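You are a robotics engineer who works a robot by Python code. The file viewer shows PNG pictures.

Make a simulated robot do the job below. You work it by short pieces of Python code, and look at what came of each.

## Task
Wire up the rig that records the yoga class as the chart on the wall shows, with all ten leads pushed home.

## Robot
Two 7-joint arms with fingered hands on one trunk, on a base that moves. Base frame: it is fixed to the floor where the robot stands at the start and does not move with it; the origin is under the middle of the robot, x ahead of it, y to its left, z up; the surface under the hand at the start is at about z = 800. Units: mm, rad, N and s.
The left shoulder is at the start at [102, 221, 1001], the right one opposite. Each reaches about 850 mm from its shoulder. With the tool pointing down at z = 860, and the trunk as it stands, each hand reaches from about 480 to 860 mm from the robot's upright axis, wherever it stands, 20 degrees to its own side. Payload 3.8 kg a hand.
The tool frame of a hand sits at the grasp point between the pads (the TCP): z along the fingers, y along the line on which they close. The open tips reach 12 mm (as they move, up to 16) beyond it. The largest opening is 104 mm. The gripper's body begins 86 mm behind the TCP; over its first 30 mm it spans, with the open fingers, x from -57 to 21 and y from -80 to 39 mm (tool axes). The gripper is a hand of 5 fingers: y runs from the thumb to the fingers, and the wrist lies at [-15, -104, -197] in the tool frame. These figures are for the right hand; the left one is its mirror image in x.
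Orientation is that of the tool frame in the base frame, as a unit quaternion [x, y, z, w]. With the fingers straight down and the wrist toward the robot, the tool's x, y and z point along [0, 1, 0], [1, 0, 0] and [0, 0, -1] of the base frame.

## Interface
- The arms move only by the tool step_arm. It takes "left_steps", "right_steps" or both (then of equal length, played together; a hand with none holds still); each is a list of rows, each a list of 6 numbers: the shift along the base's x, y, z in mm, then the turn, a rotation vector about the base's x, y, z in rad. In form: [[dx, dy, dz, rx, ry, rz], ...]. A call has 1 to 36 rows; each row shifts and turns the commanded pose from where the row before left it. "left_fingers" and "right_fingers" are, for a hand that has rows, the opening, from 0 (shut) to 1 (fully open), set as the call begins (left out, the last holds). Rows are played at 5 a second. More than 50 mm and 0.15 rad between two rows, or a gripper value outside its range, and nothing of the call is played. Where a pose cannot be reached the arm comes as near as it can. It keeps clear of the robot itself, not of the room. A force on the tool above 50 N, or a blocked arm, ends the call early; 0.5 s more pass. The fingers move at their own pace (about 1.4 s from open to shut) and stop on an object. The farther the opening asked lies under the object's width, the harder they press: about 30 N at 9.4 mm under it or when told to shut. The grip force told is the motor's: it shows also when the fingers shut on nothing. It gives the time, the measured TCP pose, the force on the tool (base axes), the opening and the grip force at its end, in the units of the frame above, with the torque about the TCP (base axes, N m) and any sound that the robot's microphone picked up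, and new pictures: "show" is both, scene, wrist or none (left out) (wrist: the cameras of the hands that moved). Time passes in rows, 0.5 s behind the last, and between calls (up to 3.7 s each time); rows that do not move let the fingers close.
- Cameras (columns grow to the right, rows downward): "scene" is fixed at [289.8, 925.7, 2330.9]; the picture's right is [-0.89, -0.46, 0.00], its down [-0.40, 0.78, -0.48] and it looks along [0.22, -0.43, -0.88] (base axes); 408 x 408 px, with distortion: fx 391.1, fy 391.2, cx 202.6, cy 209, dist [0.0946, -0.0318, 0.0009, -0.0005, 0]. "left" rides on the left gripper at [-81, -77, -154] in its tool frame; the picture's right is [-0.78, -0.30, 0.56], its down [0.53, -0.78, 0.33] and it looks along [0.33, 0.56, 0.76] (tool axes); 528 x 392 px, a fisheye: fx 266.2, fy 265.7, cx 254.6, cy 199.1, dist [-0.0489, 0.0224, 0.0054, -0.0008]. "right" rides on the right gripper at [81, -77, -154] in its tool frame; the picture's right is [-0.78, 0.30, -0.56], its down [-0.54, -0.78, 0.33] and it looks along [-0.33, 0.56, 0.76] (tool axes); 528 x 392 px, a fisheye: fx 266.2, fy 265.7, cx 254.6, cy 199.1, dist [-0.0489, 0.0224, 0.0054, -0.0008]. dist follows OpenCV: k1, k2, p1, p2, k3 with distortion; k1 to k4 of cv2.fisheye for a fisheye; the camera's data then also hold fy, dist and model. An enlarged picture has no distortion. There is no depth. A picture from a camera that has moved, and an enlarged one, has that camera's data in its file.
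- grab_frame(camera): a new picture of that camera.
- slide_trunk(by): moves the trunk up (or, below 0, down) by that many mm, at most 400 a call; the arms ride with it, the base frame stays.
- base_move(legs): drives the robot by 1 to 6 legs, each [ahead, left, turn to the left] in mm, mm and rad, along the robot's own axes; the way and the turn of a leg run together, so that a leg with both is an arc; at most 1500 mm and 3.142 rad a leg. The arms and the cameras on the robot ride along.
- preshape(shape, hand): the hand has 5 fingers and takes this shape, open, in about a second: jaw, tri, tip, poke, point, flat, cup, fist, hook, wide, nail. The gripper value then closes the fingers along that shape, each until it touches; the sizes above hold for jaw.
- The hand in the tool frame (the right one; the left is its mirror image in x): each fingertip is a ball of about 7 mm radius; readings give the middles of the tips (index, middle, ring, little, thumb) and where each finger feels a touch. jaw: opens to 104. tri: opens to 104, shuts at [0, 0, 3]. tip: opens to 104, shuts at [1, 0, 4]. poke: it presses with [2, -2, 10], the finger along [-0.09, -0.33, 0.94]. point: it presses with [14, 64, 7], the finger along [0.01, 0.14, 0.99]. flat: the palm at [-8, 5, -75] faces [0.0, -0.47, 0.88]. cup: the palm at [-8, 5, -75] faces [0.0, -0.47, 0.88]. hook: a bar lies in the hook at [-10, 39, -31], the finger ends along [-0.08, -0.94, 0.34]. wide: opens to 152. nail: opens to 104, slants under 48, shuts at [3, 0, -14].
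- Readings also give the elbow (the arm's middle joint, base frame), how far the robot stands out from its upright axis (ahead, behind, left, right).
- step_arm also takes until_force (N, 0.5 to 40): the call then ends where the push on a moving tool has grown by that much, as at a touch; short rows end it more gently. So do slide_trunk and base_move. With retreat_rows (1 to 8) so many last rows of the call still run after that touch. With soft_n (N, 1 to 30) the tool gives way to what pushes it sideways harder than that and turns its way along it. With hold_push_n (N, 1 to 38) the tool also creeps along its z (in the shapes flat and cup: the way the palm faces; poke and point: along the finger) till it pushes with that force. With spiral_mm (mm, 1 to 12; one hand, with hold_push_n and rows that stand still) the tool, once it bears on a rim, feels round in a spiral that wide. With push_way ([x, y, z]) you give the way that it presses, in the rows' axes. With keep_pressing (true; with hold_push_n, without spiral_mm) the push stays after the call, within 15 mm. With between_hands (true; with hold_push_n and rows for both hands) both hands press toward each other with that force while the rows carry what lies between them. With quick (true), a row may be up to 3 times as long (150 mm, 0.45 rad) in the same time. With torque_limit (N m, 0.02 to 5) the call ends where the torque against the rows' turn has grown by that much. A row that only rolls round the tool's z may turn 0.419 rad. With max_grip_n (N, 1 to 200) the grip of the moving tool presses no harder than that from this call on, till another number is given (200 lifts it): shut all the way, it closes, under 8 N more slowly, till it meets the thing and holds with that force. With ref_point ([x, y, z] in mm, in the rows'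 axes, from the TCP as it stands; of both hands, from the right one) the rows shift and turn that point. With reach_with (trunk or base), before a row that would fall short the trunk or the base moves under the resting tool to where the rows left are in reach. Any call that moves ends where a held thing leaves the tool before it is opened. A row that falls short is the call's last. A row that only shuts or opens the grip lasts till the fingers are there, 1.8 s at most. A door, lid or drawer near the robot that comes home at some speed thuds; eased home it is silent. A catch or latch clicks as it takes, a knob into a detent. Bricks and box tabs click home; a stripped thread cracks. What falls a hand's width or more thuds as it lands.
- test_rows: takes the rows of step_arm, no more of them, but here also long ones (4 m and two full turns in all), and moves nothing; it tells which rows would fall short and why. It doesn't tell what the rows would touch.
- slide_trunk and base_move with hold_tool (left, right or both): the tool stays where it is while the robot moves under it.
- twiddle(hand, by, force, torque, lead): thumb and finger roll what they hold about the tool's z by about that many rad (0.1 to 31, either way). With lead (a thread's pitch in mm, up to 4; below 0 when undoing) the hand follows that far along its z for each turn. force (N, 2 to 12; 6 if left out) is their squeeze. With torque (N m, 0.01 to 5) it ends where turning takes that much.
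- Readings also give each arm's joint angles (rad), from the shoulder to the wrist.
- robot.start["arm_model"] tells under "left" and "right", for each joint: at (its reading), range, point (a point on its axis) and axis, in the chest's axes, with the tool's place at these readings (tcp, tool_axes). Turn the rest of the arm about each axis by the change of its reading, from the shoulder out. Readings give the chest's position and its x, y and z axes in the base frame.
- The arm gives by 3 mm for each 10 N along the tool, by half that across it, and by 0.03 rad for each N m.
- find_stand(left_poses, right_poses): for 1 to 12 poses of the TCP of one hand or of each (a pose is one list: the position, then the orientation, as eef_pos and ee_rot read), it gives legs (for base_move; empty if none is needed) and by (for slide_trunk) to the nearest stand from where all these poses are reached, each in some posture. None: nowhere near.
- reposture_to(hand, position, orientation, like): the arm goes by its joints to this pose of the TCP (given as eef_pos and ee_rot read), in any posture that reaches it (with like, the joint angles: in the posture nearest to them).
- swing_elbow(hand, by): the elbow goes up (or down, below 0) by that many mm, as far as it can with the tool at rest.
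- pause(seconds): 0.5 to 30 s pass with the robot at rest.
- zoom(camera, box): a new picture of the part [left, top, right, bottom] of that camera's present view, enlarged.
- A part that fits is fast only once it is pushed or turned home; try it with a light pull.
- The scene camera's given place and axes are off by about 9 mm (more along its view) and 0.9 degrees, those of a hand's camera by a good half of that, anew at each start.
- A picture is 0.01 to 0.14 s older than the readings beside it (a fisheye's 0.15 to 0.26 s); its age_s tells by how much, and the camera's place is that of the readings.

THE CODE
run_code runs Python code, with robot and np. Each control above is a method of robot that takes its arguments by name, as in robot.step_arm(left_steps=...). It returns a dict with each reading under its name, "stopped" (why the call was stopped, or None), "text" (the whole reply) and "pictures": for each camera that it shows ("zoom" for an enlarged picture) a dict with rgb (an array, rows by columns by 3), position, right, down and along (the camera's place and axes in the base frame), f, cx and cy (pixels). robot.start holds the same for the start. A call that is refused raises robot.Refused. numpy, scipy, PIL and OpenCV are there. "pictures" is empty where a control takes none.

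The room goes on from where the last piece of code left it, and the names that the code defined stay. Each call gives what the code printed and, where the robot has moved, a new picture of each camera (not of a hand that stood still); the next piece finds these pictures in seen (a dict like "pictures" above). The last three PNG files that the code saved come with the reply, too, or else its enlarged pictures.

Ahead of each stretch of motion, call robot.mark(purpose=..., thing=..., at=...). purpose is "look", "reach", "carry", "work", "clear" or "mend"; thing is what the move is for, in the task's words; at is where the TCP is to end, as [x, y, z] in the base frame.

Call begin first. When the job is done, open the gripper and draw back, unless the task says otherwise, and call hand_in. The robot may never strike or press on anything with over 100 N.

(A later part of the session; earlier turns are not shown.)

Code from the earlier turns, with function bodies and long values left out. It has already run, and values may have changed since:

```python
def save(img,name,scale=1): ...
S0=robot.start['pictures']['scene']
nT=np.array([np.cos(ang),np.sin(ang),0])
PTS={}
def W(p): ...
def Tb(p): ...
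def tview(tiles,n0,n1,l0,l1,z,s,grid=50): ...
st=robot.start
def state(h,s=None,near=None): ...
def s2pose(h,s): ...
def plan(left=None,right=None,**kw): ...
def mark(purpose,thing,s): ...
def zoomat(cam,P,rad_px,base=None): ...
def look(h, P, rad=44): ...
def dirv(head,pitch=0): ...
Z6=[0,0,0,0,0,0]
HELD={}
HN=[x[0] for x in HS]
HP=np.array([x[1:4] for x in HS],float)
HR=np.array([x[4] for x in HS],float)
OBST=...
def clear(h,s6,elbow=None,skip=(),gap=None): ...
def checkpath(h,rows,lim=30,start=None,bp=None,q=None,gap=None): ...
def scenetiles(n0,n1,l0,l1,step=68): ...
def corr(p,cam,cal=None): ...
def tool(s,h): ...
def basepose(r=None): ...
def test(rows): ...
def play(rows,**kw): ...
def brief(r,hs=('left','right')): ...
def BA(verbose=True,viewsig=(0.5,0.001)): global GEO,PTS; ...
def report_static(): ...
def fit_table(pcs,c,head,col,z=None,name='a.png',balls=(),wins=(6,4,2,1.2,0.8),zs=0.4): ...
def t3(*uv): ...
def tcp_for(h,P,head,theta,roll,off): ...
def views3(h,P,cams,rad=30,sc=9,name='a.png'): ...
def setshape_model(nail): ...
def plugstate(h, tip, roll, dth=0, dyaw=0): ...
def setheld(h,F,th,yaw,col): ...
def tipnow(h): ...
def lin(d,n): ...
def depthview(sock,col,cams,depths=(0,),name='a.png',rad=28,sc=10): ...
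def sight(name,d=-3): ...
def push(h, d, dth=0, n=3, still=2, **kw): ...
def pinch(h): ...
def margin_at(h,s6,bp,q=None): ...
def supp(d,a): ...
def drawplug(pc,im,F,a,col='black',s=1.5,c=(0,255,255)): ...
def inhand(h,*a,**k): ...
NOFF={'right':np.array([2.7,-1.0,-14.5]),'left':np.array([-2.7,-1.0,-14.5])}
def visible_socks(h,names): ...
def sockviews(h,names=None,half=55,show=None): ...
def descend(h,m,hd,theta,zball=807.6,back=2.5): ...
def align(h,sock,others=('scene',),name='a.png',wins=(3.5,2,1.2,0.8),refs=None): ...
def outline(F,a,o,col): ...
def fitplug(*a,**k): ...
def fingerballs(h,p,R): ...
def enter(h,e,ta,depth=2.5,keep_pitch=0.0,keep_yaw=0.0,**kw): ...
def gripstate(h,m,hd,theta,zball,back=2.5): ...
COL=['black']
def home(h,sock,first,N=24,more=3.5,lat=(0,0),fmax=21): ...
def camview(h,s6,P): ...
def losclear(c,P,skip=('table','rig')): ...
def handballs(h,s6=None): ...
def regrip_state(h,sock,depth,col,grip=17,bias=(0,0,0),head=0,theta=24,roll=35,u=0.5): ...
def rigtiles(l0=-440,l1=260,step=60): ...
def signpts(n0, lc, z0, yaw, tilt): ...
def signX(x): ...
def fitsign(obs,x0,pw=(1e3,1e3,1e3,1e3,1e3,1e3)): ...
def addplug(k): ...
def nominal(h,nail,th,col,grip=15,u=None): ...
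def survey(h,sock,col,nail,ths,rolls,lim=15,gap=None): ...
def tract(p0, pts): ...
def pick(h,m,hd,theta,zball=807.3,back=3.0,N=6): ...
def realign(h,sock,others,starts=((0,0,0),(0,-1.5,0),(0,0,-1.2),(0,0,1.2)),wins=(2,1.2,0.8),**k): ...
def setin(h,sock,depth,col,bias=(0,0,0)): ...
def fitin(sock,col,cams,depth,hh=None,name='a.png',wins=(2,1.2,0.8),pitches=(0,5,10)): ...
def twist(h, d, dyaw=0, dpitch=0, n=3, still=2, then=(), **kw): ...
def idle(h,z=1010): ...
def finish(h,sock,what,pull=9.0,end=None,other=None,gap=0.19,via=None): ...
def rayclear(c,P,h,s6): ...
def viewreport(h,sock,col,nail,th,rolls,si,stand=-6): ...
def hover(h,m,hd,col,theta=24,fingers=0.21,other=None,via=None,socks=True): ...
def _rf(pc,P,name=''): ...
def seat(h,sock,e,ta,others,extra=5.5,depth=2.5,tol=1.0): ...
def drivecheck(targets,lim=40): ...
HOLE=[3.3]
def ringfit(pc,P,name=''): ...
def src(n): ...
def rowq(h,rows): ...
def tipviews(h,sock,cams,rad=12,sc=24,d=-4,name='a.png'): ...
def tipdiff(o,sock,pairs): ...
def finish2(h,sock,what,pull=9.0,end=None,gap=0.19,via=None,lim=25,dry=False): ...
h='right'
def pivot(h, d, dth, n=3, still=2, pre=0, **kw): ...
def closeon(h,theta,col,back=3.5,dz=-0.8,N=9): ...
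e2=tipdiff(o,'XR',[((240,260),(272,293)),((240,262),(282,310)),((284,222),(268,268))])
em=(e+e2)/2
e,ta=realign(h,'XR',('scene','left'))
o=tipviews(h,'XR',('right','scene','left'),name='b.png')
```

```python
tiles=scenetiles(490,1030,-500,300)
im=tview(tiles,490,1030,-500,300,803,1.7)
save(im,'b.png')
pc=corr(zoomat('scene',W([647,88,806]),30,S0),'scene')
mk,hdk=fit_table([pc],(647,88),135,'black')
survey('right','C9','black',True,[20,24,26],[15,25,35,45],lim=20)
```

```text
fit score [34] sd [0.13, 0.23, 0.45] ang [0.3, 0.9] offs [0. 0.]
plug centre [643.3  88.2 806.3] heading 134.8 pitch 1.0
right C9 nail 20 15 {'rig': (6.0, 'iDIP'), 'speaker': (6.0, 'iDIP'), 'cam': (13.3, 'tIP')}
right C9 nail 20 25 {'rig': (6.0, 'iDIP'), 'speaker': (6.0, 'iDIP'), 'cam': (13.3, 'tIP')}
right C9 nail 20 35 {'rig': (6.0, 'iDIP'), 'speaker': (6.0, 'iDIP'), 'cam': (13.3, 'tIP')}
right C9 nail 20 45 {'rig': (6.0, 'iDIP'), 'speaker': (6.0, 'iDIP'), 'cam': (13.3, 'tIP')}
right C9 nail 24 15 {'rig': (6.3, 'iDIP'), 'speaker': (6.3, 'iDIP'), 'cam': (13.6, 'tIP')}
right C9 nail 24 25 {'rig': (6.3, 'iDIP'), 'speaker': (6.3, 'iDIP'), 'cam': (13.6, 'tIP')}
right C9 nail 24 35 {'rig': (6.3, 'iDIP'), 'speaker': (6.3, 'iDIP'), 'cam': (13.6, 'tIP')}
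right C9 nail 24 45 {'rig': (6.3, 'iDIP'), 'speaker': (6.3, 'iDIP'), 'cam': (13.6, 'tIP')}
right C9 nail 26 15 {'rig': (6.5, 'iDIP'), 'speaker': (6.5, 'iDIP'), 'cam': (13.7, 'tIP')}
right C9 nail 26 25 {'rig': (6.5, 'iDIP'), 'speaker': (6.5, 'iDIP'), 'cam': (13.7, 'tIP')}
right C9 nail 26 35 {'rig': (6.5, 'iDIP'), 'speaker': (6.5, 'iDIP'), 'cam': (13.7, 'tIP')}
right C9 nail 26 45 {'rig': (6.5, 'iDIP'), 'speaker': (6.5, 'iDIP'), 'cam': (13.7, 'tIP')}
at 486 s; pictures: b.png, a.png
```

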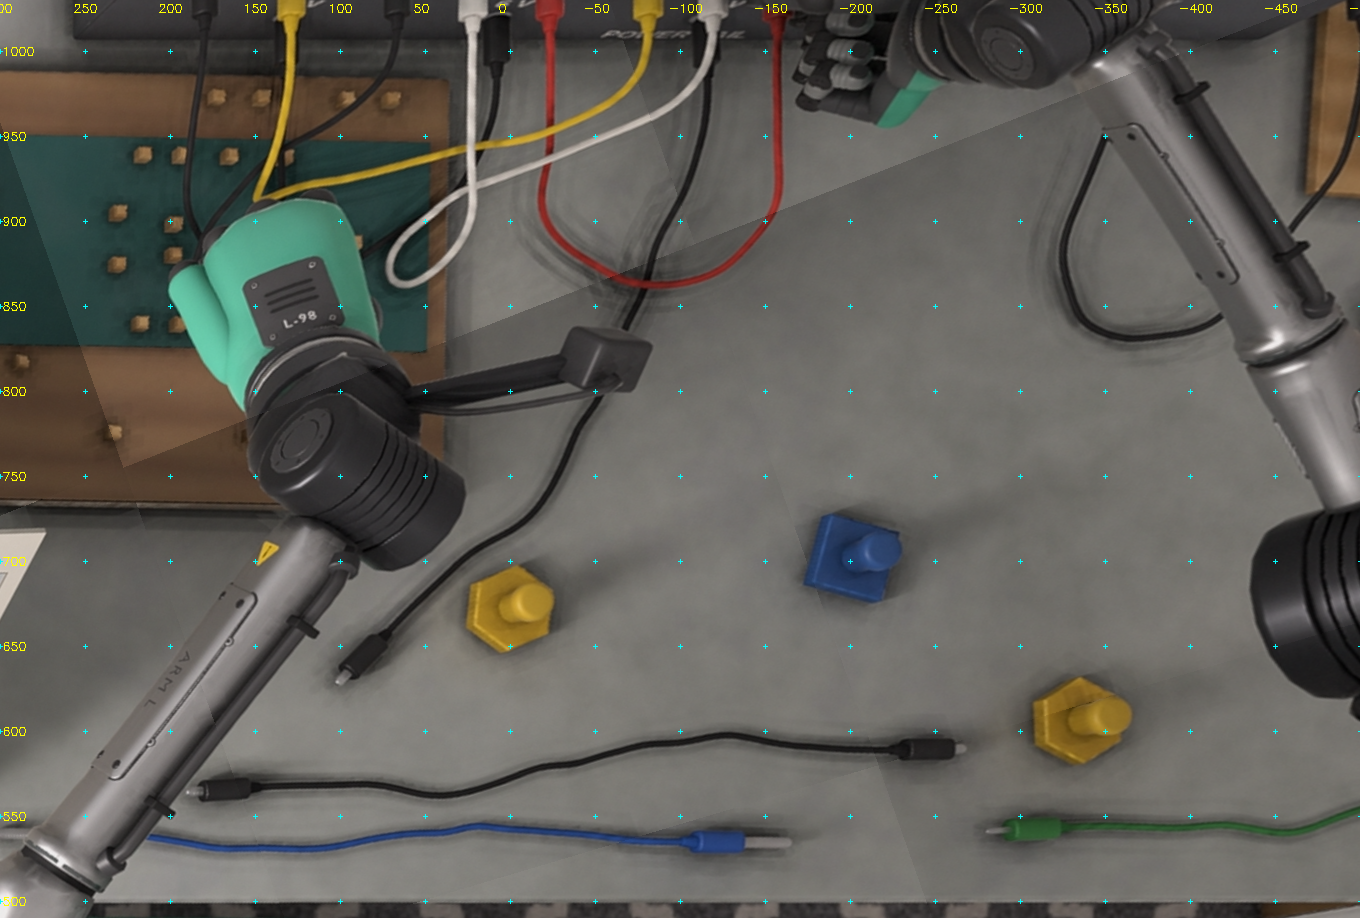

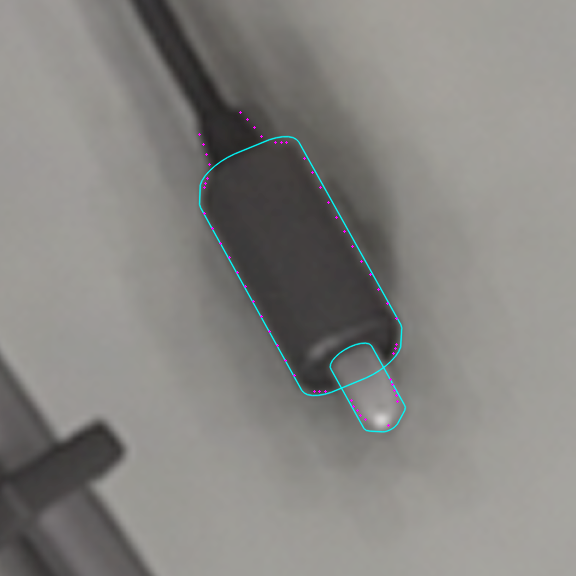

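```python
setshape_model(True)
sg=gripstate(h,mk,hdk,24,807.3); print({k:v for k,v in clear(h,sg,gap=24).items() if v[0]<40}, margin_at(h,sg,basepose()))
H0=HELD[h]; HELD[h]=nominal(h,True,23,'black',grip=16.5)
for ro in (15,25,35):
  for dep in (-11,9.5):
    s_i=plugstate(h,Tb(PTS['C9'])+[dep,0,0],ro); print(ro,dep,margin_at(h,s_i,basepose()),{k:v for k,v in clear(h,s_i).items() if v[0]<30})
    p_,R_=s2pose(h,s_i); print('  cam',Tb(p_+R_@HP[HN.index('cam')]).round(),HR[HN.index('cam')])
HELD[h]=H0
viewreport(h,'C9','black',True,24,[15,25,35],state('left'))
viewreport(h,'C9','black',True,24,[15,25,35],np.array([780,40,1010,-78,24,0.]))
```

```text
{'table': (0.4, 'tip'), 'board': (25.9, 'lPIP'), 'kY1': (9.6, 'lDIP'), 'kY1h': (17.1, 'palm')} (0.54, [1.64, 0.38, -1.9, 1.98, 0.87, -0.6, 1.28], [629.0, -363.0, 1071.0])
15 -11 (0.52, [1.77, 0.6, -1.68, 1.27, 1.09, -1.48, 2.46], [607.0, -422.0, 1113.0]) {'rig': (28.2, 'iDIP'), 'speaker': (28.2, 'iDIP')}
  cam [ 990. -270. 1083.] 24.0
15 9.5 (0.57, [1.87, 0.51, -1.87, 1.13, 1.24, -1.38, 2.43], [618.0, -399.0, 1135.0]) {'rig': (7.7, 'iDIP'), 'speaker': (7.7, 'iDIP'), 'cam': (15.0, 'tIP')}
  cam [1010. -270. 1083.] 24.0
25 -11 (0.58, [1.75, 0.67, -1.63, 1.28, 1.2, -1.39, 2.42], [597.0, -439.0, 1110.0]) {'rig': (28.2, 'iDIP'), 'speaker': (28.2, 'iDIP')}
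  cam [ 990. -303. 1086.] 24.0
25 9.5 (0.63, [1.76, 0.6, -1.64, 1.14, 1.23, -1.37, 2.37], [608.0, -420.0, 1111.0]) {'rig': (7.7, 'iDIP'), 'speaker': (7.7, 'iDIP'), 'cam': (15.0, 'tIP')}
  cam [1010. -303. 1086.] 24.0
35 -11 (0.63, [1.61, 0.73, -1.4, 1.27, 1.22, -1.38, 2.35], [586.0, -452.0, 1083.0]) {'rig': (28.2, 'iDIP'), 'speaker': (27.1, 'cam')}
  cam [ 990. -335. 1083.] 24.0
35 9.5 (0.69, [1.73, 0.66, -1.59, 1.14, 1.36, -1.29, 2.32], [599.0, -435.0, 1107.0]) {'rig': (7.7, 'iDIP'), 'speaker': (7.7, 'iDIP'), 'cam': (15.0, 'tIP')}
  cam [1010. -335. 1083.] 24.0
idle cam [ 708.  218. 1234.] D 684 uv [509. 142.] own-hand gap 99 angle 57 los 85 | scene angle 40
 roll 15 own angle 10 ahead -15 scene tip/base [6.9, -1.8] idle tip/base [0.7, -4.6] {'speaker': (6.3, 'iDIP')}
 roll 25 own angle 0 ahead -15 scene tip/base [6.5, -2.3] idle tip/base [-0.9, -8.7] {'speaker': (6.3, 'iDIP')}
 roll 35 own angle -10 ahead -15 scene tip/base [5.6, -2.6] idle tip/base [1.6, -3.0] {'speaker': (6.3, 'iDIP')}
idle cam [ 707.   12. 1184.] D 515 uv [442. 113.] own-hand gap 85 angle 48 los 80 | scene angle 40
 roll 15 own angle 10 ahead -15 scene tip/base [6.9, -1.8] idle tip/base [-9.4, -4.2] {'speaker': (6.3, 'iDIP')}
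 roll 25 own angle 0 ahead -15 scene tip/base [6.5, -2.3] idle tip/base [-4.6, -2.8] {'speaker': (6.3, 'iDIP')}
 roll 35 own angle -10 ahead -15 scene tip/base [5.6, -2.6] idle tip/base [-7.8, -4.6] {'speaker': (6.3, 'iDIP')}
at 486 s; pictures: none, as the robot has not moved
```

```python
s=gripstate(h,mk,hdk,24,838)
x=finish2(h,'XR','red plug in mixer R',pull=7.5,gap=0.19,end=s,via=[[810,-70,985,60,24,15],s+[18,-18,70,-10,0,0]],dry=True,lim=30)
if True:
    x=finish2(h,'XR','red plug in mixer R',pull=7.5,gap=0.19,end=s,via=[[810,-70,985,60,24,15],s+[18,-18,70,-10,0,0]],lim=30)
    pc=look(h,W(mk),44); p,R=tool(st,h); COL[0]='black'
    m2,hd2=fit_table([corr(pc,h)],mk[:2],hdk,'black',balls=fingerballs(h,p,R))
    views3(h,PTS['XR']-10*nT,('scene','left'),name='b.png')
```

```text
right rows 22 joint margin 0.29 {'rig': (8.3, 'tIP', 1), 'kY1h': (18.7, 'lDIP', 22), 'pXL': (10.8, 'ttip', 1)}
test [22] ['every row is in reach']
t=487.7 stopped=None base=[288.4 -59.9  -0.5]
 right [993.5 -83.5 890.7  -0.8  21.3  35.3] F=[3.  2.1 1.1] gap=6.9 grip=24.7 q=[1.53, 0.13, -1.18, 0.91, 0.94, -1.52, 2.5]
 right_touch: [[3.3, 5.9, -10.0], None, None, None, [4.1, -6.9, -12.7]]
right rows 22 joint margin 0.29 {'rig': (9.8, 'iDIP', 1), 'kY1h': (18.7, 'lDIP', 22), 'pXL': (9.7, 'ttip', 1)}
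test [22] ['every row is in reach']
t=493.8 stopped=None base=[288.3 -59.9  -0.5]
 right [642.6  88.1 824.  134.4  24.2   0.4] F=[ 0.5  0.  -0.1] gap=19.6 grip=0.0 q=[1.31, 0.44, -1.53, 2.01, 0.9, -0.89, 1.0]
fit score [32] sd [0.15, 0.15, 0.45] ang [0.4, 0.9] offs [ 0. -0.]
plug centre [645.1  85.3 806.5] heading 135.2 pitch -0.7
at 494 s; pictures: scene, right, a.png, b.png
```

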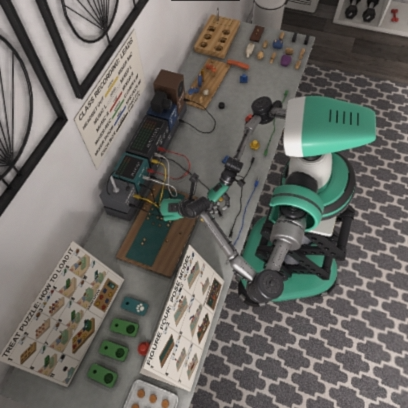

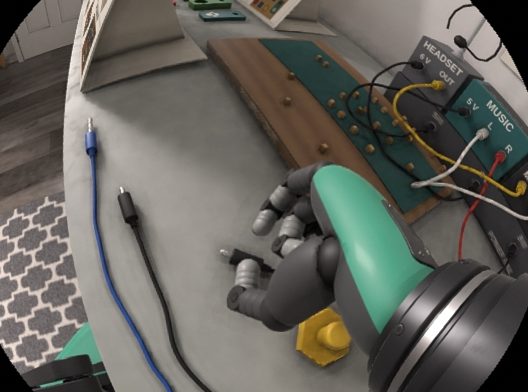

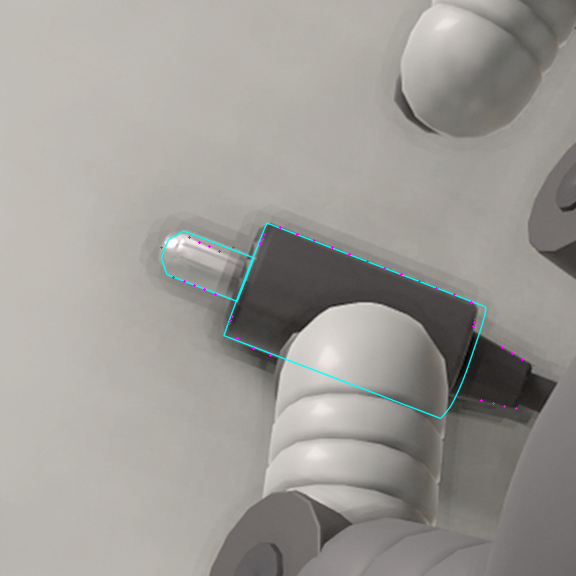

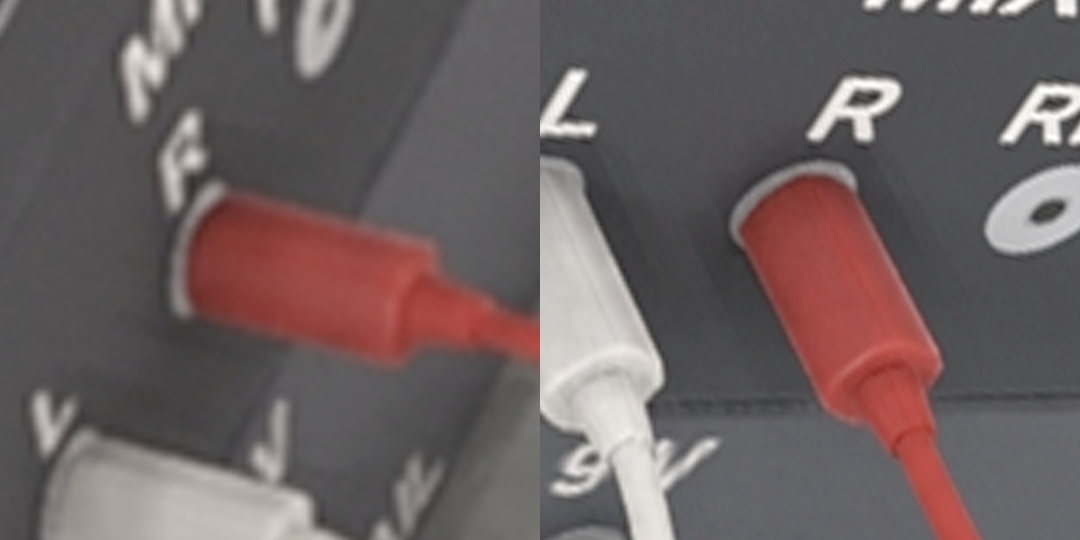

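```python
mark('reach','black 9 V lead, second plug',gripstate(h,m2,hd2,24,807.3))
ok=pick(h,m2,hd2,24,zball=807.8,N=9,back=3.5); print(ok)
if ok: _=inhand(h,'black',('scene',))
```

```text
t=495.3 stopped=None base=[288.3 -59.9  -0.5]
 right [645.7  87.2 794.5 135.   23.8  -0.1] F=[ 0.2 -0.2  0.5] gap=20.2 grip=0.0 q=[1.26, 0.45, -1.56, 1.97, 0.86, -0.83, 0.96]
 right_touch: [None, None, None, None, [-1.8, -19.9, -6.9]]
pinch [648.5  85.5 808.3] want [645.1  85.3 806.5]
t=496.4 stopped=None base=[288.3 -59.9  -0.5]
 right [643.4  83.  793.2 135.   23.8  -0.1] F=[0.3 0.9 2.5] gap=21.0 grip=0.0 q=[1.25, 0.46, -1.56, 1.98, 0.85, -0.83, 0.96]
 right_touch: [[-3.1, 20.1, -8.5], None, None, None, [-1.8, -20.2, -8.2]]
t=497.1 stopped=None base=[288.3 -60.   -0.5]
 right [645.2  85.5 794.5 135.   23.9  -0.2] F=[-0.3 -1.2  4.5] gap=20.5 grip=0.0 q=[1.26, 0.45, -1.56, 1.97, 0.86, -0.83, 0.96]
 right_touch: [[-2.8, 20.3, -7.7], None, None, None, [-1.7, -20.9, -8.0]]
t=498.2 stopped=None base=[288.3 -59.9  -0.5]
 right [645.1  85.  792.6 135.   23.9  -0.1] F=[ 0.2 -0.5  4.2] gap=10.2 grip=7.9 q=[1.25, 0.45, -1.56, 1.97, 0.86, -0.83, 0.96]
 right_touch: [[3.4, 6.2, -13.3], None, None, None, [2.3, -9.9, -13.8]]
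tips [4.2, 9.9, -15.4] [3.3, -13.4, -15.4] pinch [645.9  81.7 808.2]
True
fit score [54, 54, 54, 53] sd [0.2, 0.23, 0.67] ang [0.3, 0.6] offs [0.  0.  0.7 2.2]
t 498.2 front in tool [19.7 -2.6 -5.8] theta 24.5 yaw -1.0 grip from front 18.4 axis off pinch [-0.9 -0.6  1.9] tip [626.2  99.7 806.2] axis [-0.719, 0.695, -0.011]
at 498 s; pictures: scene, right, a.png
```

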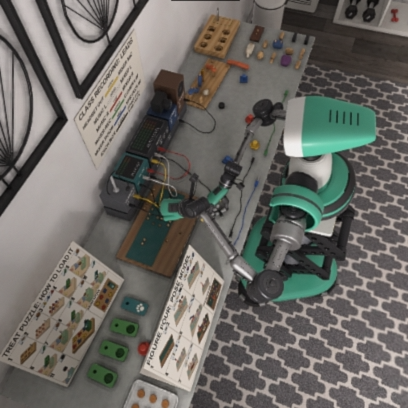

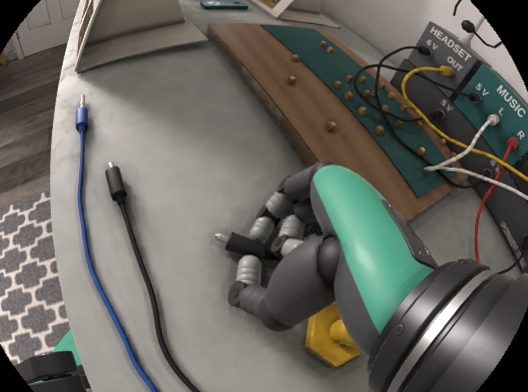

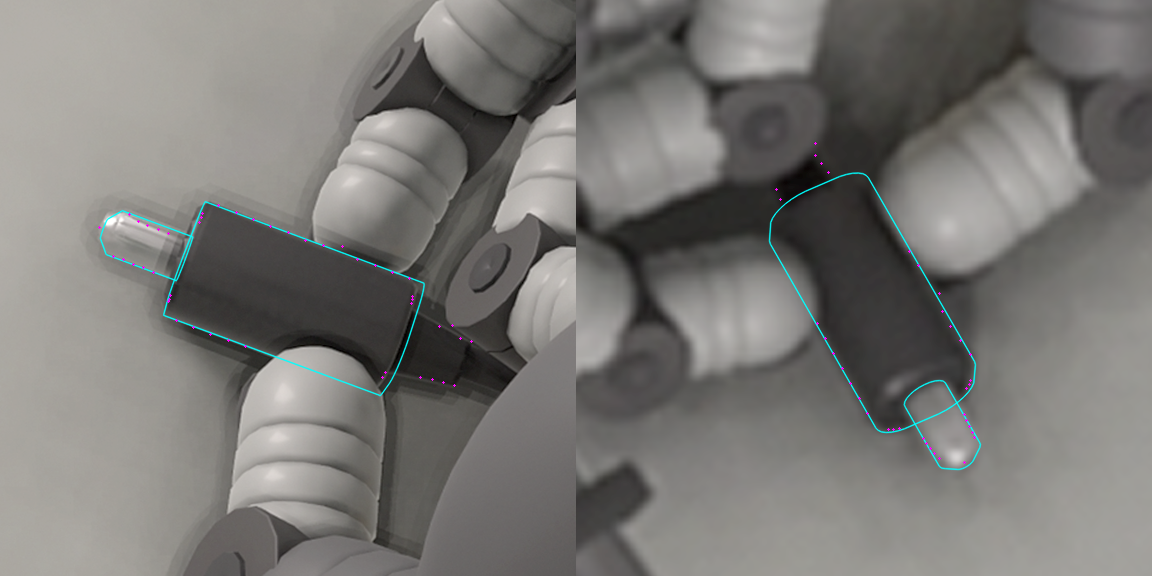

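```python
S=Tb(PTS['C9']); setshape_model(True); HOLE[0]=2.7
s1=plugstate(h,S+[-11,0,0],32); print(s1)
s0=state(h,near=135)
wps=[s0+[0,0,28,0,0,0],[665,72,890,131,24,0],[730,0,945,112,24,2],[790,-120,962,84,24,8],[850,-230,957,46,24,18],[918,-288,922,10,24,29],s1]
rows=plan(right=wps,v=36); rows['right_steps']+=[Z6]*2
checkpath(h,rows['right_steps'],lim=25)
if test(rows):
    mark('carry','black lead to camera 9 V',s1)
    r=play(rows)
    e,ta=align(h,'C9',('scene','left'))
```

```text
[ 972.9 -298.4  888.5   -1.2   23.9   32. ]
right rows 26 joint margin 0.39 {'table': (11.5, 'ttip', 1), 'kY1': (15.8, 'lDIP', 1), 'kY1h': (13.6, 'lDIP', 1)}
test [26] ['every row is in reach']
t=503.7 stopped=None base=[288.3 -59.9  -0.5]
 right [ 974.3 -298.1  886.3   -0.9   23.6   31.5] F=[ 0.1  0.1 -0.1] gap=8.7 grip=4.4 q=[1.48, 0.69, -1.23, 1.3, 1.04, -1.47, 2.37]
 right_touch: [[2.8, 4.1, -13.7], None, None, None, [2.7, -7.5, -15.7]]
fit score [63, 63, 62, 62] sd [0.11, 0.11, 0.21] ang [0.2, 0.3] offs [ 0.  -0.   0.1 -0.  -0.2 -0. ]
rings [('right', 0.84, [-1.2, 0.7, -0.1]), ('scene', 0.94, [-1.6, -0.4, -0.3]), ('left', 0.92, [-1.9, -1.6, 0.9])]
tip - socket [-8.1 -1.3 -2.7] yaw -1.3 pitch 2.8 | theta in hand 21.2 grip from front 19.4 off pinch [-1.4  0.9  3.6] | by readings [-8.9 -0.3 -3.6]
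at 504 s; pictures: scene, right, a.png
```

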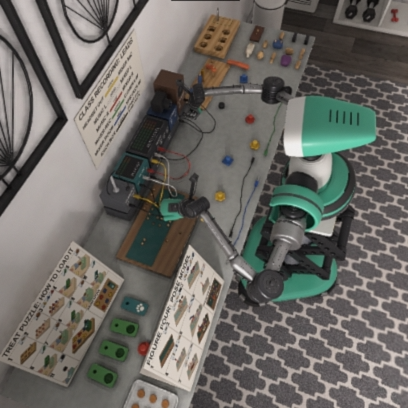

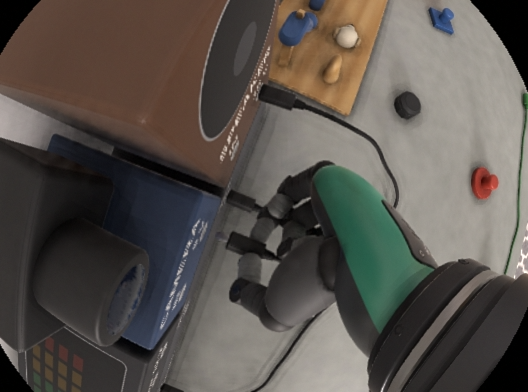

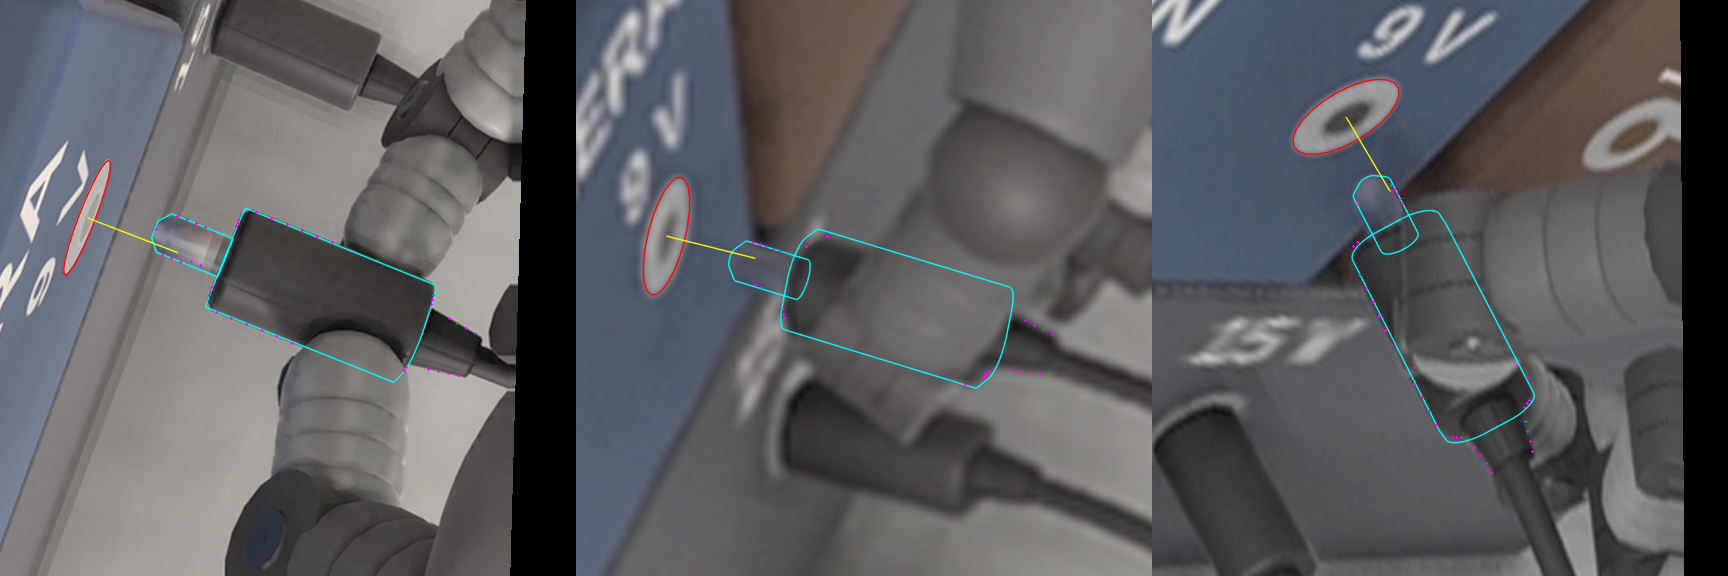

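```python
mark('work','black plug into camera 9 V',s1+[20,0,2,0,0,0])
r=enter(h,e*[1,0.8,0.8],ta,-2.0,keep_pitch=2.0,keep_yaw=-0.8)
e,ta=realign(h,'C9',('scene','left'))
```

```text
t=505.0 stopped=None base=[288.3 -59.9  -0.5]
 right [ 979.9 -296.7  889.4   -0.8   23.    31.9] F=[ 0.3 -0.4 -0.2] gap=8.7 grip=3.4 q=[1.5, 0.66, -1.22, 1.24, 1.05, -1.47, 2.34]
 right_touch: [[2.7, 4.6, -13.4], None, None, None, [3.1, -7.8, -15.2]]
fit score [65, 65, 64, 64] sd [0.11, 0.11, 0.23] ang [0.2, 0.4] offs [ 0.  -0.  -0.2  0.1 -0.   0.1]
rings [('right', 0.69, [-1.9, 1.4, 0.0]), ('scene', 0.94, [-1.7, -0.4, -0.3]), ('left', 0.88, [-1.7, -1.4, 0.7])]
tip - socket [-2.6 -0.5 -0.3] yaw -0.5 pitch 1.9 | theta in hand 21.4 grip from front 19.4 off pinch [-1.   0.6  2.7] | by readings [-3.1  1.3  0.2]
at 505 s; pictures: scene, right, a.png
```

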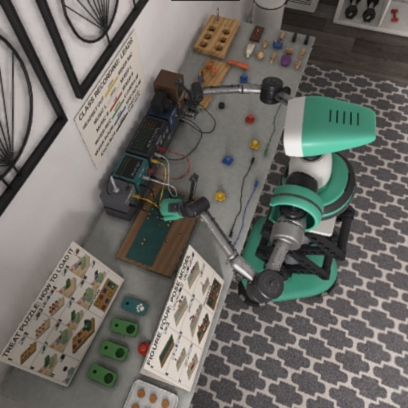

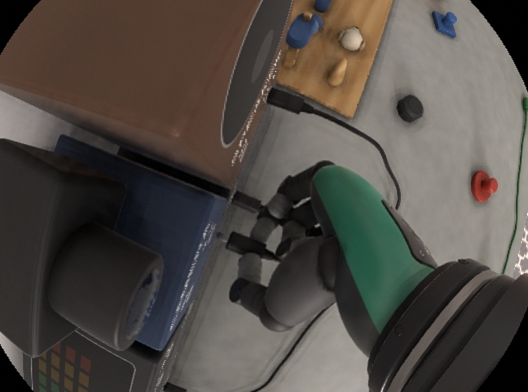

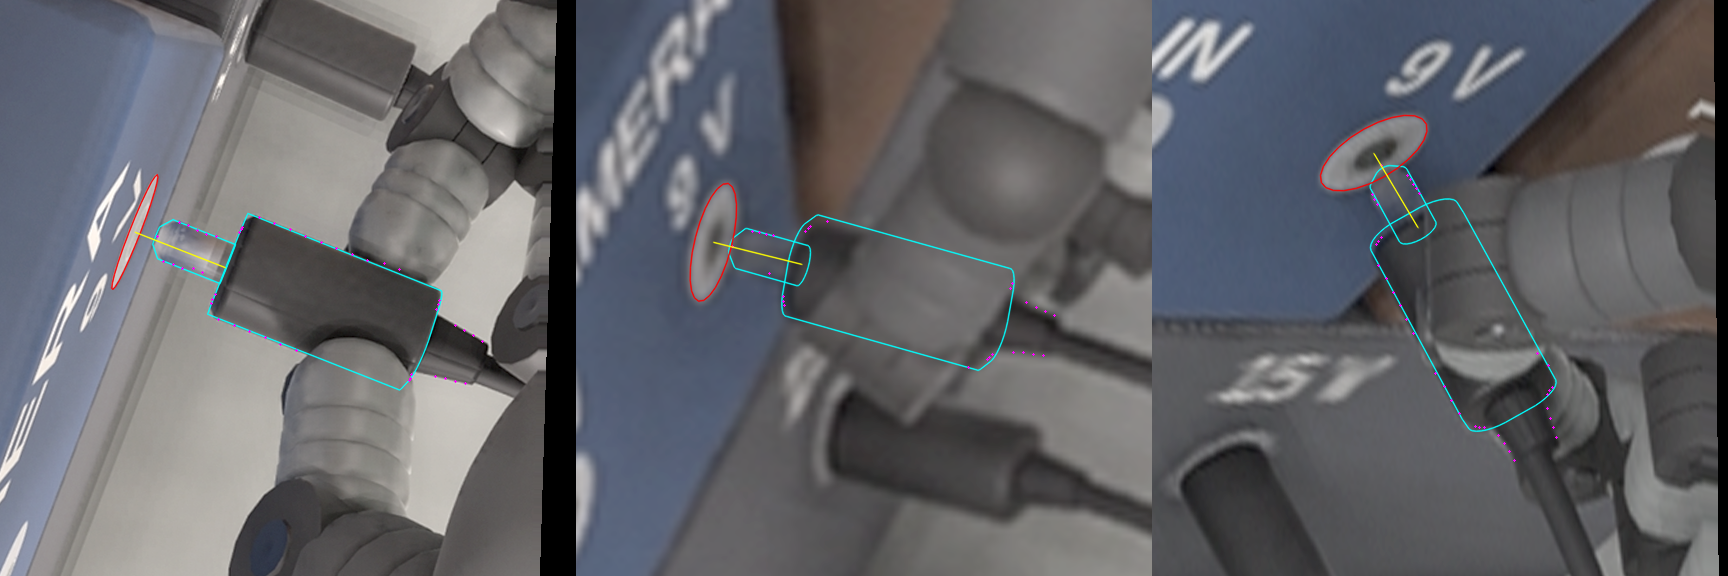

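```python
r=play({'right_steps':lin([1.2,0.4,0.3],1)+lin([4.2,0,0],2)+[Z6]*2})
o=tipviews(h,'C9',('right','scene','left'),name='b.png')
```

```text
t=506.5 stopped=None base=[288.3 -59.9  -0.5]
 right [ 984.3 -297.5  890.9   -0.7   22.9   31.8] F=[-2.9 -0.2 -0.4] gap=8.4 grip=8.9 q=[1.5, 0.65, -1.22, 1.21, 1.05, -1.47, 2.32]
 right_touch: [[2.6, 5.0, -13.7], None, None, None, [3.5, -6.9, -14.3]]
at 506 s; pictures: scene, right, b.png
```

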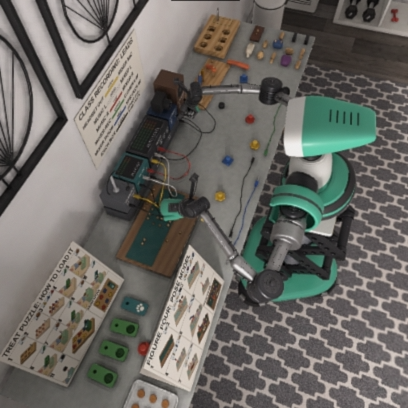

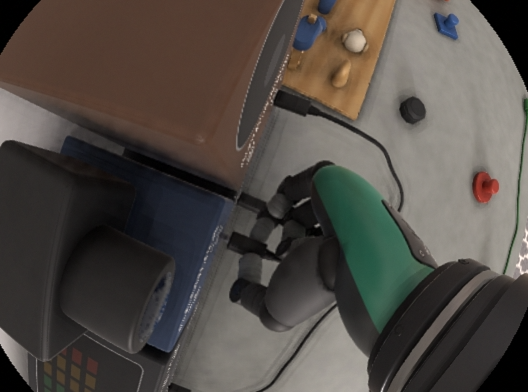

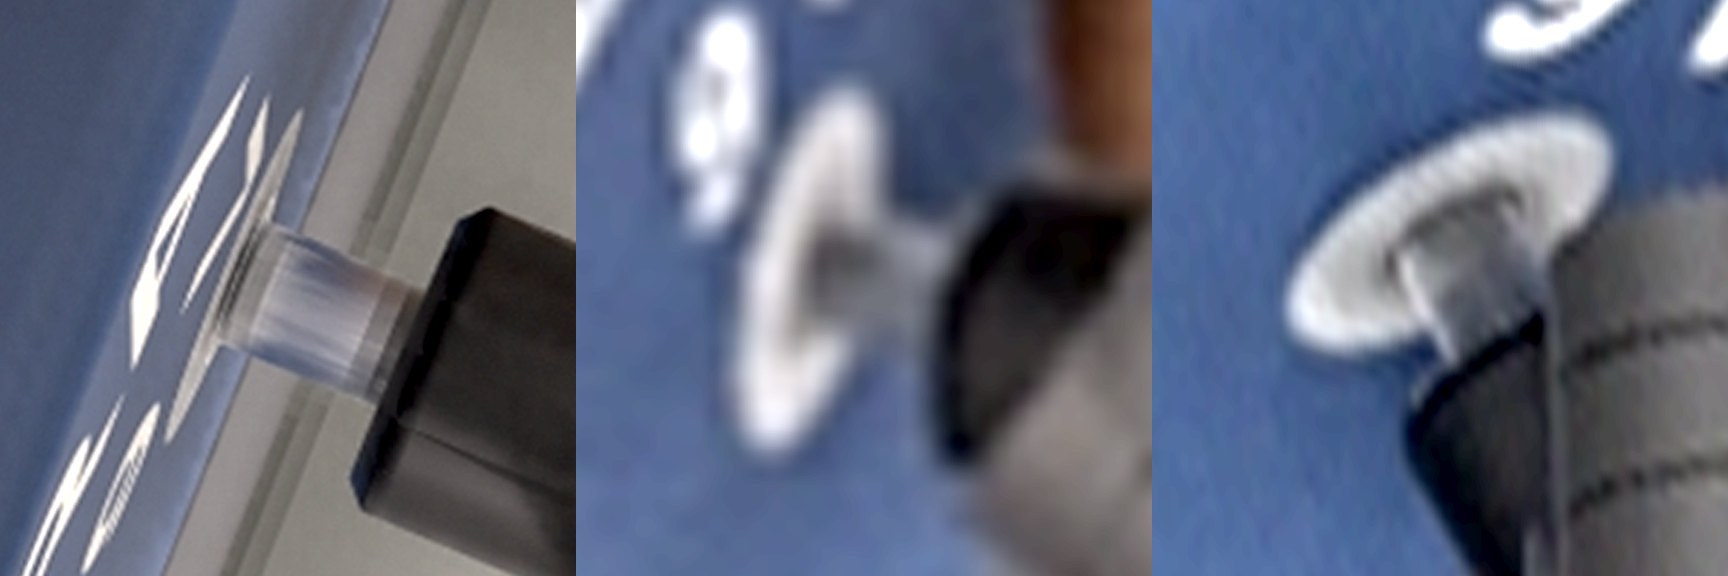

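```python
snap=home(h,'C9',12.6,N=24,lat=(0,0))
views3(h,PTS['C9']-10*nT,('right','scene','left'))
```

```text
t=508.0 stopped=None base=[288.2 -59.9  -0.5]
 right [ 993.2 -298.3  890.1   -0.8   22.8   31.9] F=[-11.5   0.3  -1.3] gap=6.4 grip=24.2 q=[1.51, 0.61, -1.22, 1.14, 1.04, -1.46, 2.29]
 right_touch: [[2.8, 4.9, -11.3], None, None, None, [3.0, -6.8, -13.0]]
 heard: snap
pinch-S [-19.7  -1.    2.5] snap True
at 508 s; pictures: scene, right, a.png
```

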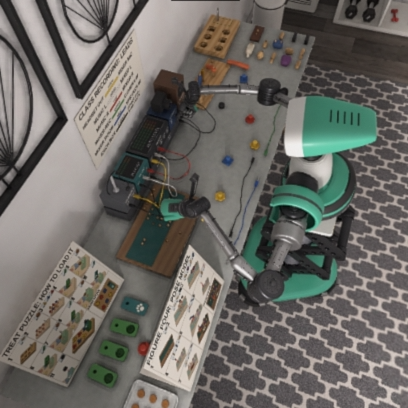

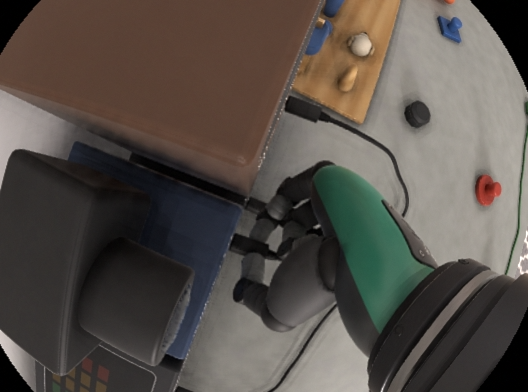

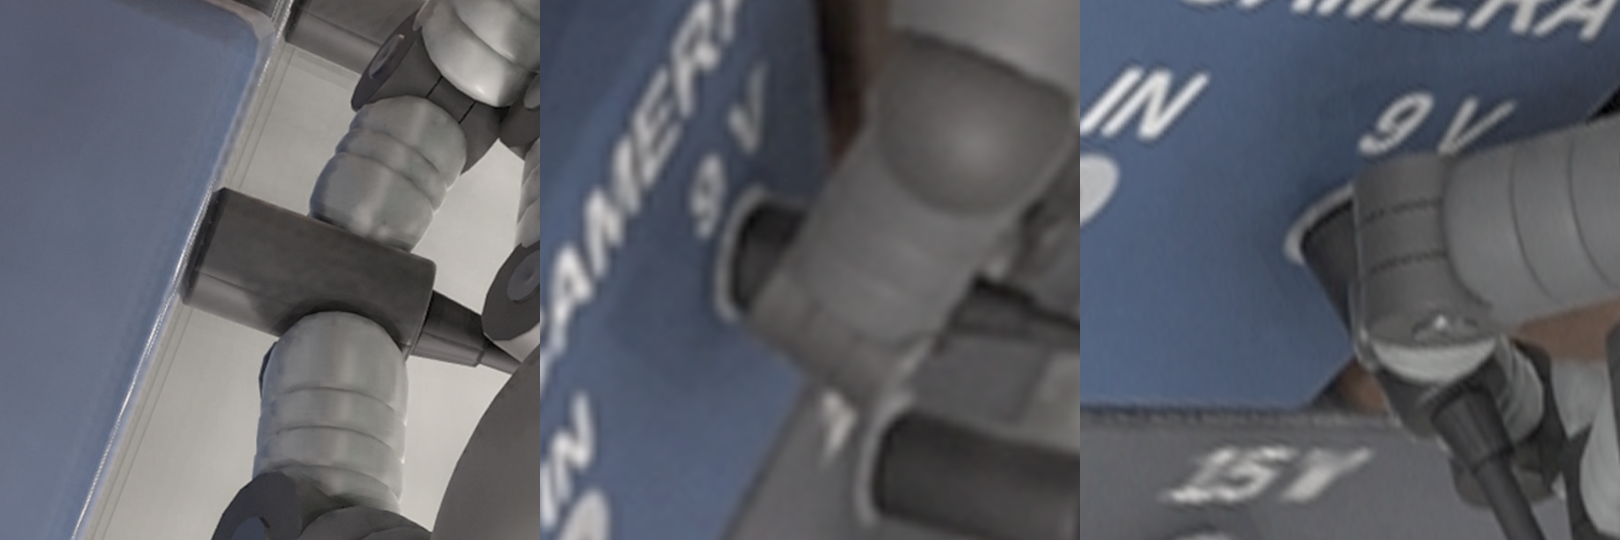

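```python
addplug('C9')
def with_plugs(ks):
    for k in ks: addplug(k)
def without(ks):
    for k in ks: OBST.pop('p'+k,None)
print('--- P12 with REC, ROOM, SIN filled'); with_plugs(['REC','ROOM','SIN'])
survey('right','P12','black',True,[24],[10,20,30,40,50],lim=20)
survey('left','P12','black',True,[24],[-10,10,20,30,40,50],lim=20)
without(['REC','ROOM','SIN'])
print('--- P12 now')
survey('left','P12','black',True,[24],[10,20,30,40],lim=25)
survey('right','P12','black',True,[24],[20,30,40],lim=25)
print('--- X12 with ROOM, CIN'); with_plugs(['REC','ROOM','CIN'])
survey('right','X12','black',True,[24],[15,20,25,30,35],lim=14)
without(['REC','ROOM','CIN'])
print('--- CIN with X12, C9'); with_plugs(['X12','ROOM'])
survey('left','CIN','green',True,[24],[5,10,15,20,25],lim=14); survey('right','CIN','green',True,[24],[-10,-5,0,5,10,15],lim=14)
without(['X12','ROOM'])
print('--- SIN'); survey('left','SIN','blue',True,[24],[5,10,15,20,25,30],lim=14); survey('right','SIN','blue',True,[24],[-10,-5,0,5,10],lim=14)
```

```text
--- P12 with REC, ROOM, SIN filled
right P12 nail 24 10 {'rig': (6.3, 'iDIP'), 'cam': (12.3, 'iDIP'), 'pROOM': (-4.6, 'tb')}
right P12 nail 24 20 {'rig': (6.3, 'iDIP'), 'cam': (10.0, 'cam'), 'pROOM': (6.1, 'tMCP')}
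right P12 nail 24 30 {'table': (17.0, 'rPIP'), 'rig': (6.3, 'iDIP'), 'cam': (-17.9, 'cam'), 'pC9': (17.4, 'palm'), 'pROOM': (11.0, 'tMCP')}
right P12 nail 24 40 {'table': (12.4, 'mPIP'), 'rig': (6.3, 'iDIP'), 'cam': (-18.0, 'cam'), 'pC9': (10.0, 'palm'), 'pROOM': (19.0, 't')}
right P12 nail 24 50 {'table': (7.2, 'mPIP'), 'rig': (6.3, 'iDIP'), 'speaker': (13.0, 'cam'), 'cam': (-18.0, 'cam'), 'pC9': (7.0, 'palm')}
left P12 nail 24 -10 {'rig': (6.3, 'iDIP'), 'speaker': (-16.4, 'cam'), 'cam': (-16.0, 'cam'), 'pC9': (14.4, 'tb'), 'pROOM': (17.6, 'iMCP')}
left P12 nail 24 10 {'rig': (6.3, 'iDIP'), 'cam': (-18.0, 'cam'), 'pROOM': (-2.9, 'iMCP')}
left P12 nail 24 20 {'rig': (6.3, 'iDIP'), 'cam': (-18.0, 'cam'), 'pROOM': (-7.7, 'palm')}
left P12 nail 24 30 {'table': (17.0, 'rPIP'), 'rig': (6.3, 'iDIP'), 'cam': (8.4, 'cam'), 'pREC': (13.7, 'palm'), 'pROOM': (-10.5, 'palm')}
left P12 nail 24 40 {'table': (12.4, 'mPIP'), 'rig': (6.3, 'iDIP'), 'cam': (13.5, 'tIP'), 'pREC': (6.7, 'palm'), 'pROOM': (-6.6, 'palm')}
left P12 nail 24 50 {'table': (7.2, 'mPIP'), 'rig': (6.3, 'iDIP'), 'cam': (13.5, 'tIP'), 'pREC': (4.5, 'palm'), 'pROOM': (0.6, 'palm')}
--- P12 now
left P12 nail 24 10 {'rig': (6.3, 'iDIP'), 'cam': (-18.0, 'cam')}
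left P12 nail 24 20 {'table': (21.5, 'rPIP'), 'rig': (6.3, 'iDIP'), 'cam': (-18.0, 'cam')}
left P12 nail 24 30 {'table': (17.0, 'rPIP'), 'rig': (6.3, 'iDIP'), 'cam': (8.4, 'cam')}
left P12 nail 24 40 {'table': (12.4, 'mPIP'), 'rig': (6.3, 'iDIP'), 'cam': (13.5, 'tIP')}
right P12 nail 24 20 {'table': (21.5, 'rPIP'), 'rig': (6.3, 'iDIP'), 'cam': (10.0, 'cam')}
right P12 nail 24 30 {'table': (17.0, 'rPIP'), 'rig': (6.3, 'iDIP'), 'cam': (-17.9, 'cam'), 'pC9': (17.4, 'palm')}
right P12 nail 24 40 {'table': (12.4, 'mPIP'), 'rig': (6.3, 'iDIP'), 'cam': (-18.0, 'cam'), 'pC9': (10.0, 'palm')}
--- X12 with ROOM, CIN
right X12 nail 24 15 {'rig': (6.4, 'iDIP'), 'cam': (12.4, 'iDIP'), 'pROOM': (-1.3, 'tIP'), 'pCIN': (2.1, 'iPIP')}
right X12 nail 24 20 {'rig': (6.4, 'iDIP'), 'cam': (12.4, 'iDIP'), 'pROOM': (1.5, 'tIP'), 'pCIN': (-2.3, 'iPIP')}
right X12 nail 24 25 {'rig': (6.4, 'iDIP'), 'cam': (12.4, 'iDIP'), 'pROOM': (4.2, 'tIP'), 'pCIN': (-6.5, 'iPIP')}
right X12 nail 24 30 {'rig': (6.4, 'iDIP'), 'cam': (12.5, 'iDIP'), 'pROOM': (6.9, 'tIP'), 'pCIN': (-8.4, 'iPIP')}
right X12 nail 24 35 {'rig': (6.4, 'iDIP'), 'cam': (12.6, 'iDIP'), 'pROOM': (9.6, 'tIP'), 'pCIN': (-8.5, 'iPIP')}
--- CIN with X12, C9
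left CIN nail 24 5 {'rig': (6.4, 'iDIP'), 'cam': (12.7, 'iDIP'), 'pC9': (-1.4, 'tIP'), 'pX12': (8.0, 'mPIP')}
left CIN nail 24 10 {'rig': (6.4, 'iDIP'), 'cam': (12.8, 'iDIP'), 'pC9': (0.6, 'tIP'), 'pX12': (6.4, 'iPIP')}
left CIN nail 24 15 {'rig': (6.4, 'iDIP'), 'cam': (12.8, 'iDIP'), 'pC9': (3.3, 'tIP'), 'pX12': (2.0, 'iPIP')}
left CIN nail 24 20 {'rig': (6.4, 'iDIP'), 'cam': (12.7, 'iDIP'), 'pC9': (6.2, 'tIP'), 'pX12': (-2.3, 'iPIP')}
left CIN nail 24 25 {'rig': (6.4, 'iDIP'), 'cam': (12.7, 'iDIP'), 'pC9': (9.2, 'tIP'), 'pX12': (-6.5, 'iPIP')}
right CIN nail 24 -10 {'rig': (6.4, 'iDIP'), 'cam': (12.4, 'iDIP'), 'pC9': (6.2, 'mPIP'), 'pX12': (-2.8, 't')}
right CIN nail 24 -5 {'rig': (6.4, 'iDIP'), 'cam': (12.4, 'iDIP'), 'pC9': (3.6, 'mPIP'), 'pX12': (1.2, 't')}
right CIN nail 24 0 {'rig': (6.4, 'iDIP'), 'cam': (12.4, 'iDIP'), 'pC9': (1.4, 'mPIP'), 'pX12': (5.3, 't')}
right CIN nail 24 5 {'rig': (6.4, 'iDIP'), 'cam': (12.4, 'iDIP'), 'pC9': (-0.1, 'mPIP'), 'pX12': (6.5, 'tIP')}
right CIN nail 24 10 {'rig': (6.4, 'iDIP'), 'cam': (12.4, 'iDIP'), 'pC9': (-0.8, 'mPIP'), 'pX12': (8.1, 'tIP')}
right CIN nail 24 15 {'rig': (6.4, 'iDIP'), 'cam': (12.4, 'iDIP'), 'pC9': (-1.1, 'mPIP'), 'pX12': (10.2, 'tIP')}
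--- SIN
left SIN nail 24 5 {'rig': (6.2, 'iDIP'), 'speaker': (6.2, 'iDIP'), 'pS15': (-1.7, 'tIP'), 'pC9': (11.9, 'mPIP')}
left SIN nail 24 10 {'rig': (6.2, 'iDIP'), 'speaker': (6.2, 'iDIP'), 'pS15': (0.4, 'tIP'), 'pC9': (8.1, 'iPIP')}
left SIN nail 24 15 {'rig': (6.2, 'iDIP'), 'speaker': (6.2, 'iDIP'), 'pS15': (3.0, 'tIP'), 'pC9': (3.9, 'iPIP')}
left SIN nail 24 20 {'rig': (6.2, 'iDIP'), 'speaker': (6.2, 'iDIP'), 'pS15': (5.9, 'tIP'), 'pC9': (-0.1, 'iPIP')}
left SIN nail 24 25 {'rig': (6.2, 'iDIP'), 'speaker': (6.2, 'iDIP'), 'pS15': (8.9, 'tIP'), 'pC9': (-3.3, 'iPIP')}
left SIN nail 24 30 {'rig': (6.2, 'iDIP'), 'speaker': (6.2, 'iDIP'), 'pS15': (12.0, 'tIP'), 'pC9': (-4.4, 'iPIP')}
right SIN nail 24 -10 {'rig': (6.2, 'iDIP'), 'speaker': (6.2, 'iDIP'), 'cam': (-0.9, 'cam'), 'pS15': (5.9, 'mPIP'), 'pC9': (0.0, 't')}
right SIN nail 24 -5 {'rig': (6.2, 'iDIP'), 'speaker': (6.2, 'iDIP'), 'cam': (7.6, 'cam'), 'pS15': (3.4, 'mPIP'), 'pC9': (3.6, 't')}
right SIN nail 24 0 {'rig': (6.2, 'iDIP'), 'speaker': (6.2, 'iDIP'), 'pS15': (1.2, 'mPIP'), 'pC9': (7.5, 't')}
right SIN nail 24 5 {'rig': (6.2, 'iDIP'), 'speaker': (6.2, 'iDIP'), 'pS15': (-0.3, 'mPIP'), 'pC9': (10.4, 'tIP')}
right SIN nail 24 10 {'rig': (6.2, 'iDIP'), 'speaker': (6.2, 'iDIP'), 'pS15': (-1.0, 'mPIP'), 'pC9': (11.9, 'tIP')}
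at 508 s; pictures: none, as the robot has not moved
```

```python
def sfit(c,hd,col,name='a.png'):
    pc=corr(zoomat('scene',W([c[0],c[1],806]),30,S0),'scene'); return fit_table([pc],c,hd,col,name=name)
LO={}
for k,c,hd_,col in (('KB',(590,-245),-90,'black'),('KA',(566,168),90,'black'),('BL',(540,260),90,'blue'),('BR',(535,-124),-90,'blue'),('GR',(548,-720),-90,'green'),('GL',(543,-308),90,'green')):
    LO[k]=sfit(c,hd_,col)
setshape_model(True)
def pickstate(h,k,th=24,back=3.5):
    m,hd=LO[k]; g=np.array(m)-Tb(dirv(hd))*back; return tcp_for(h,[g[0],g[1],807.3],hd,th,0,NOFF[h])
def insstate(h,sock,col,roll,dep,th=23):
    H0=HELD.get(h); HELD[h]=nominal(h,True,th,col,grip=17); s=plugstate(h,Tb(PTS[sock])+[dep,0,0],roll); HELD[h]=H0; return s
sa=pickstate('left','KB'); sb=insstate('left','P12','black',36,9.5); sc=pickstate('right','GL'); sd=insstate('right','REC','green',35,13)
for bn in (150,200,250,288):
    for bl in (-60,-150,-250,-350):
        bp=np.array([bn,bl,0.]); print(bn,bl,[margin_at(hh,s,bp)[0] for hh,s in (('left',sa),('left',sb),('right',sc),('right',sd))])
```

```text
fit score [35] sd [0.13, 0.31, 0.43] ang [0.3, 0.8] offs [-0.  0.]
plug centre [ 588.9 -242.1  806.3] heading -89.4 pitch -0.1
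fit score [38] sd [0.12, 0.21, 0.45] ang [0.3, 0.9] offs [-0.  0.]
plug centre [565.5 169.8 806.3] heading 93.6 pitch 1.1
fit score [12] sd [0.14, 0.25, 0.46] ang [0.5, 1.0] offs [ 0. -0.]
plug centre [534.7 263.5 806.3] heading 80.2 pitch -0.3
fit score [36] sd [0.1, 0.3, 0.43] ang [0.2, 0.8] offs [ 0. -0.]
plug centre [ 535.  -119.3  806.3] heading -90.7 pitch 0.8
fit score [17] sd [0.15, 0.46, 0.42] ang [0.4, 0.6] offs [ 0. -0.]
plug centre [ 544.1 -716.2  806.3] heading -85.4 pitch 1.9
fit score [14] sd [0.16, 0.4, 0.45] ang [0.5, 0.9] offs [ 0. -0.]
plug centre [ 542.6 -303.8  806.3] heading 93.4 pitch -0.1
Traceback (most recent call last):
  File "code254", line 14, in <module>
    bp=np.array([bn,bl,0.]); print(bn,bl,[margin_at(hh,s,bp)[0] for hh,s in (('left',sa),('left',sb),('right',sc),('right',sd))])
                                          ~~~~~~~~~~~~~~~~~~^^^
TypeError: 'NoneType' object is not subscriptable
at 508 s; pictures: a.png
```

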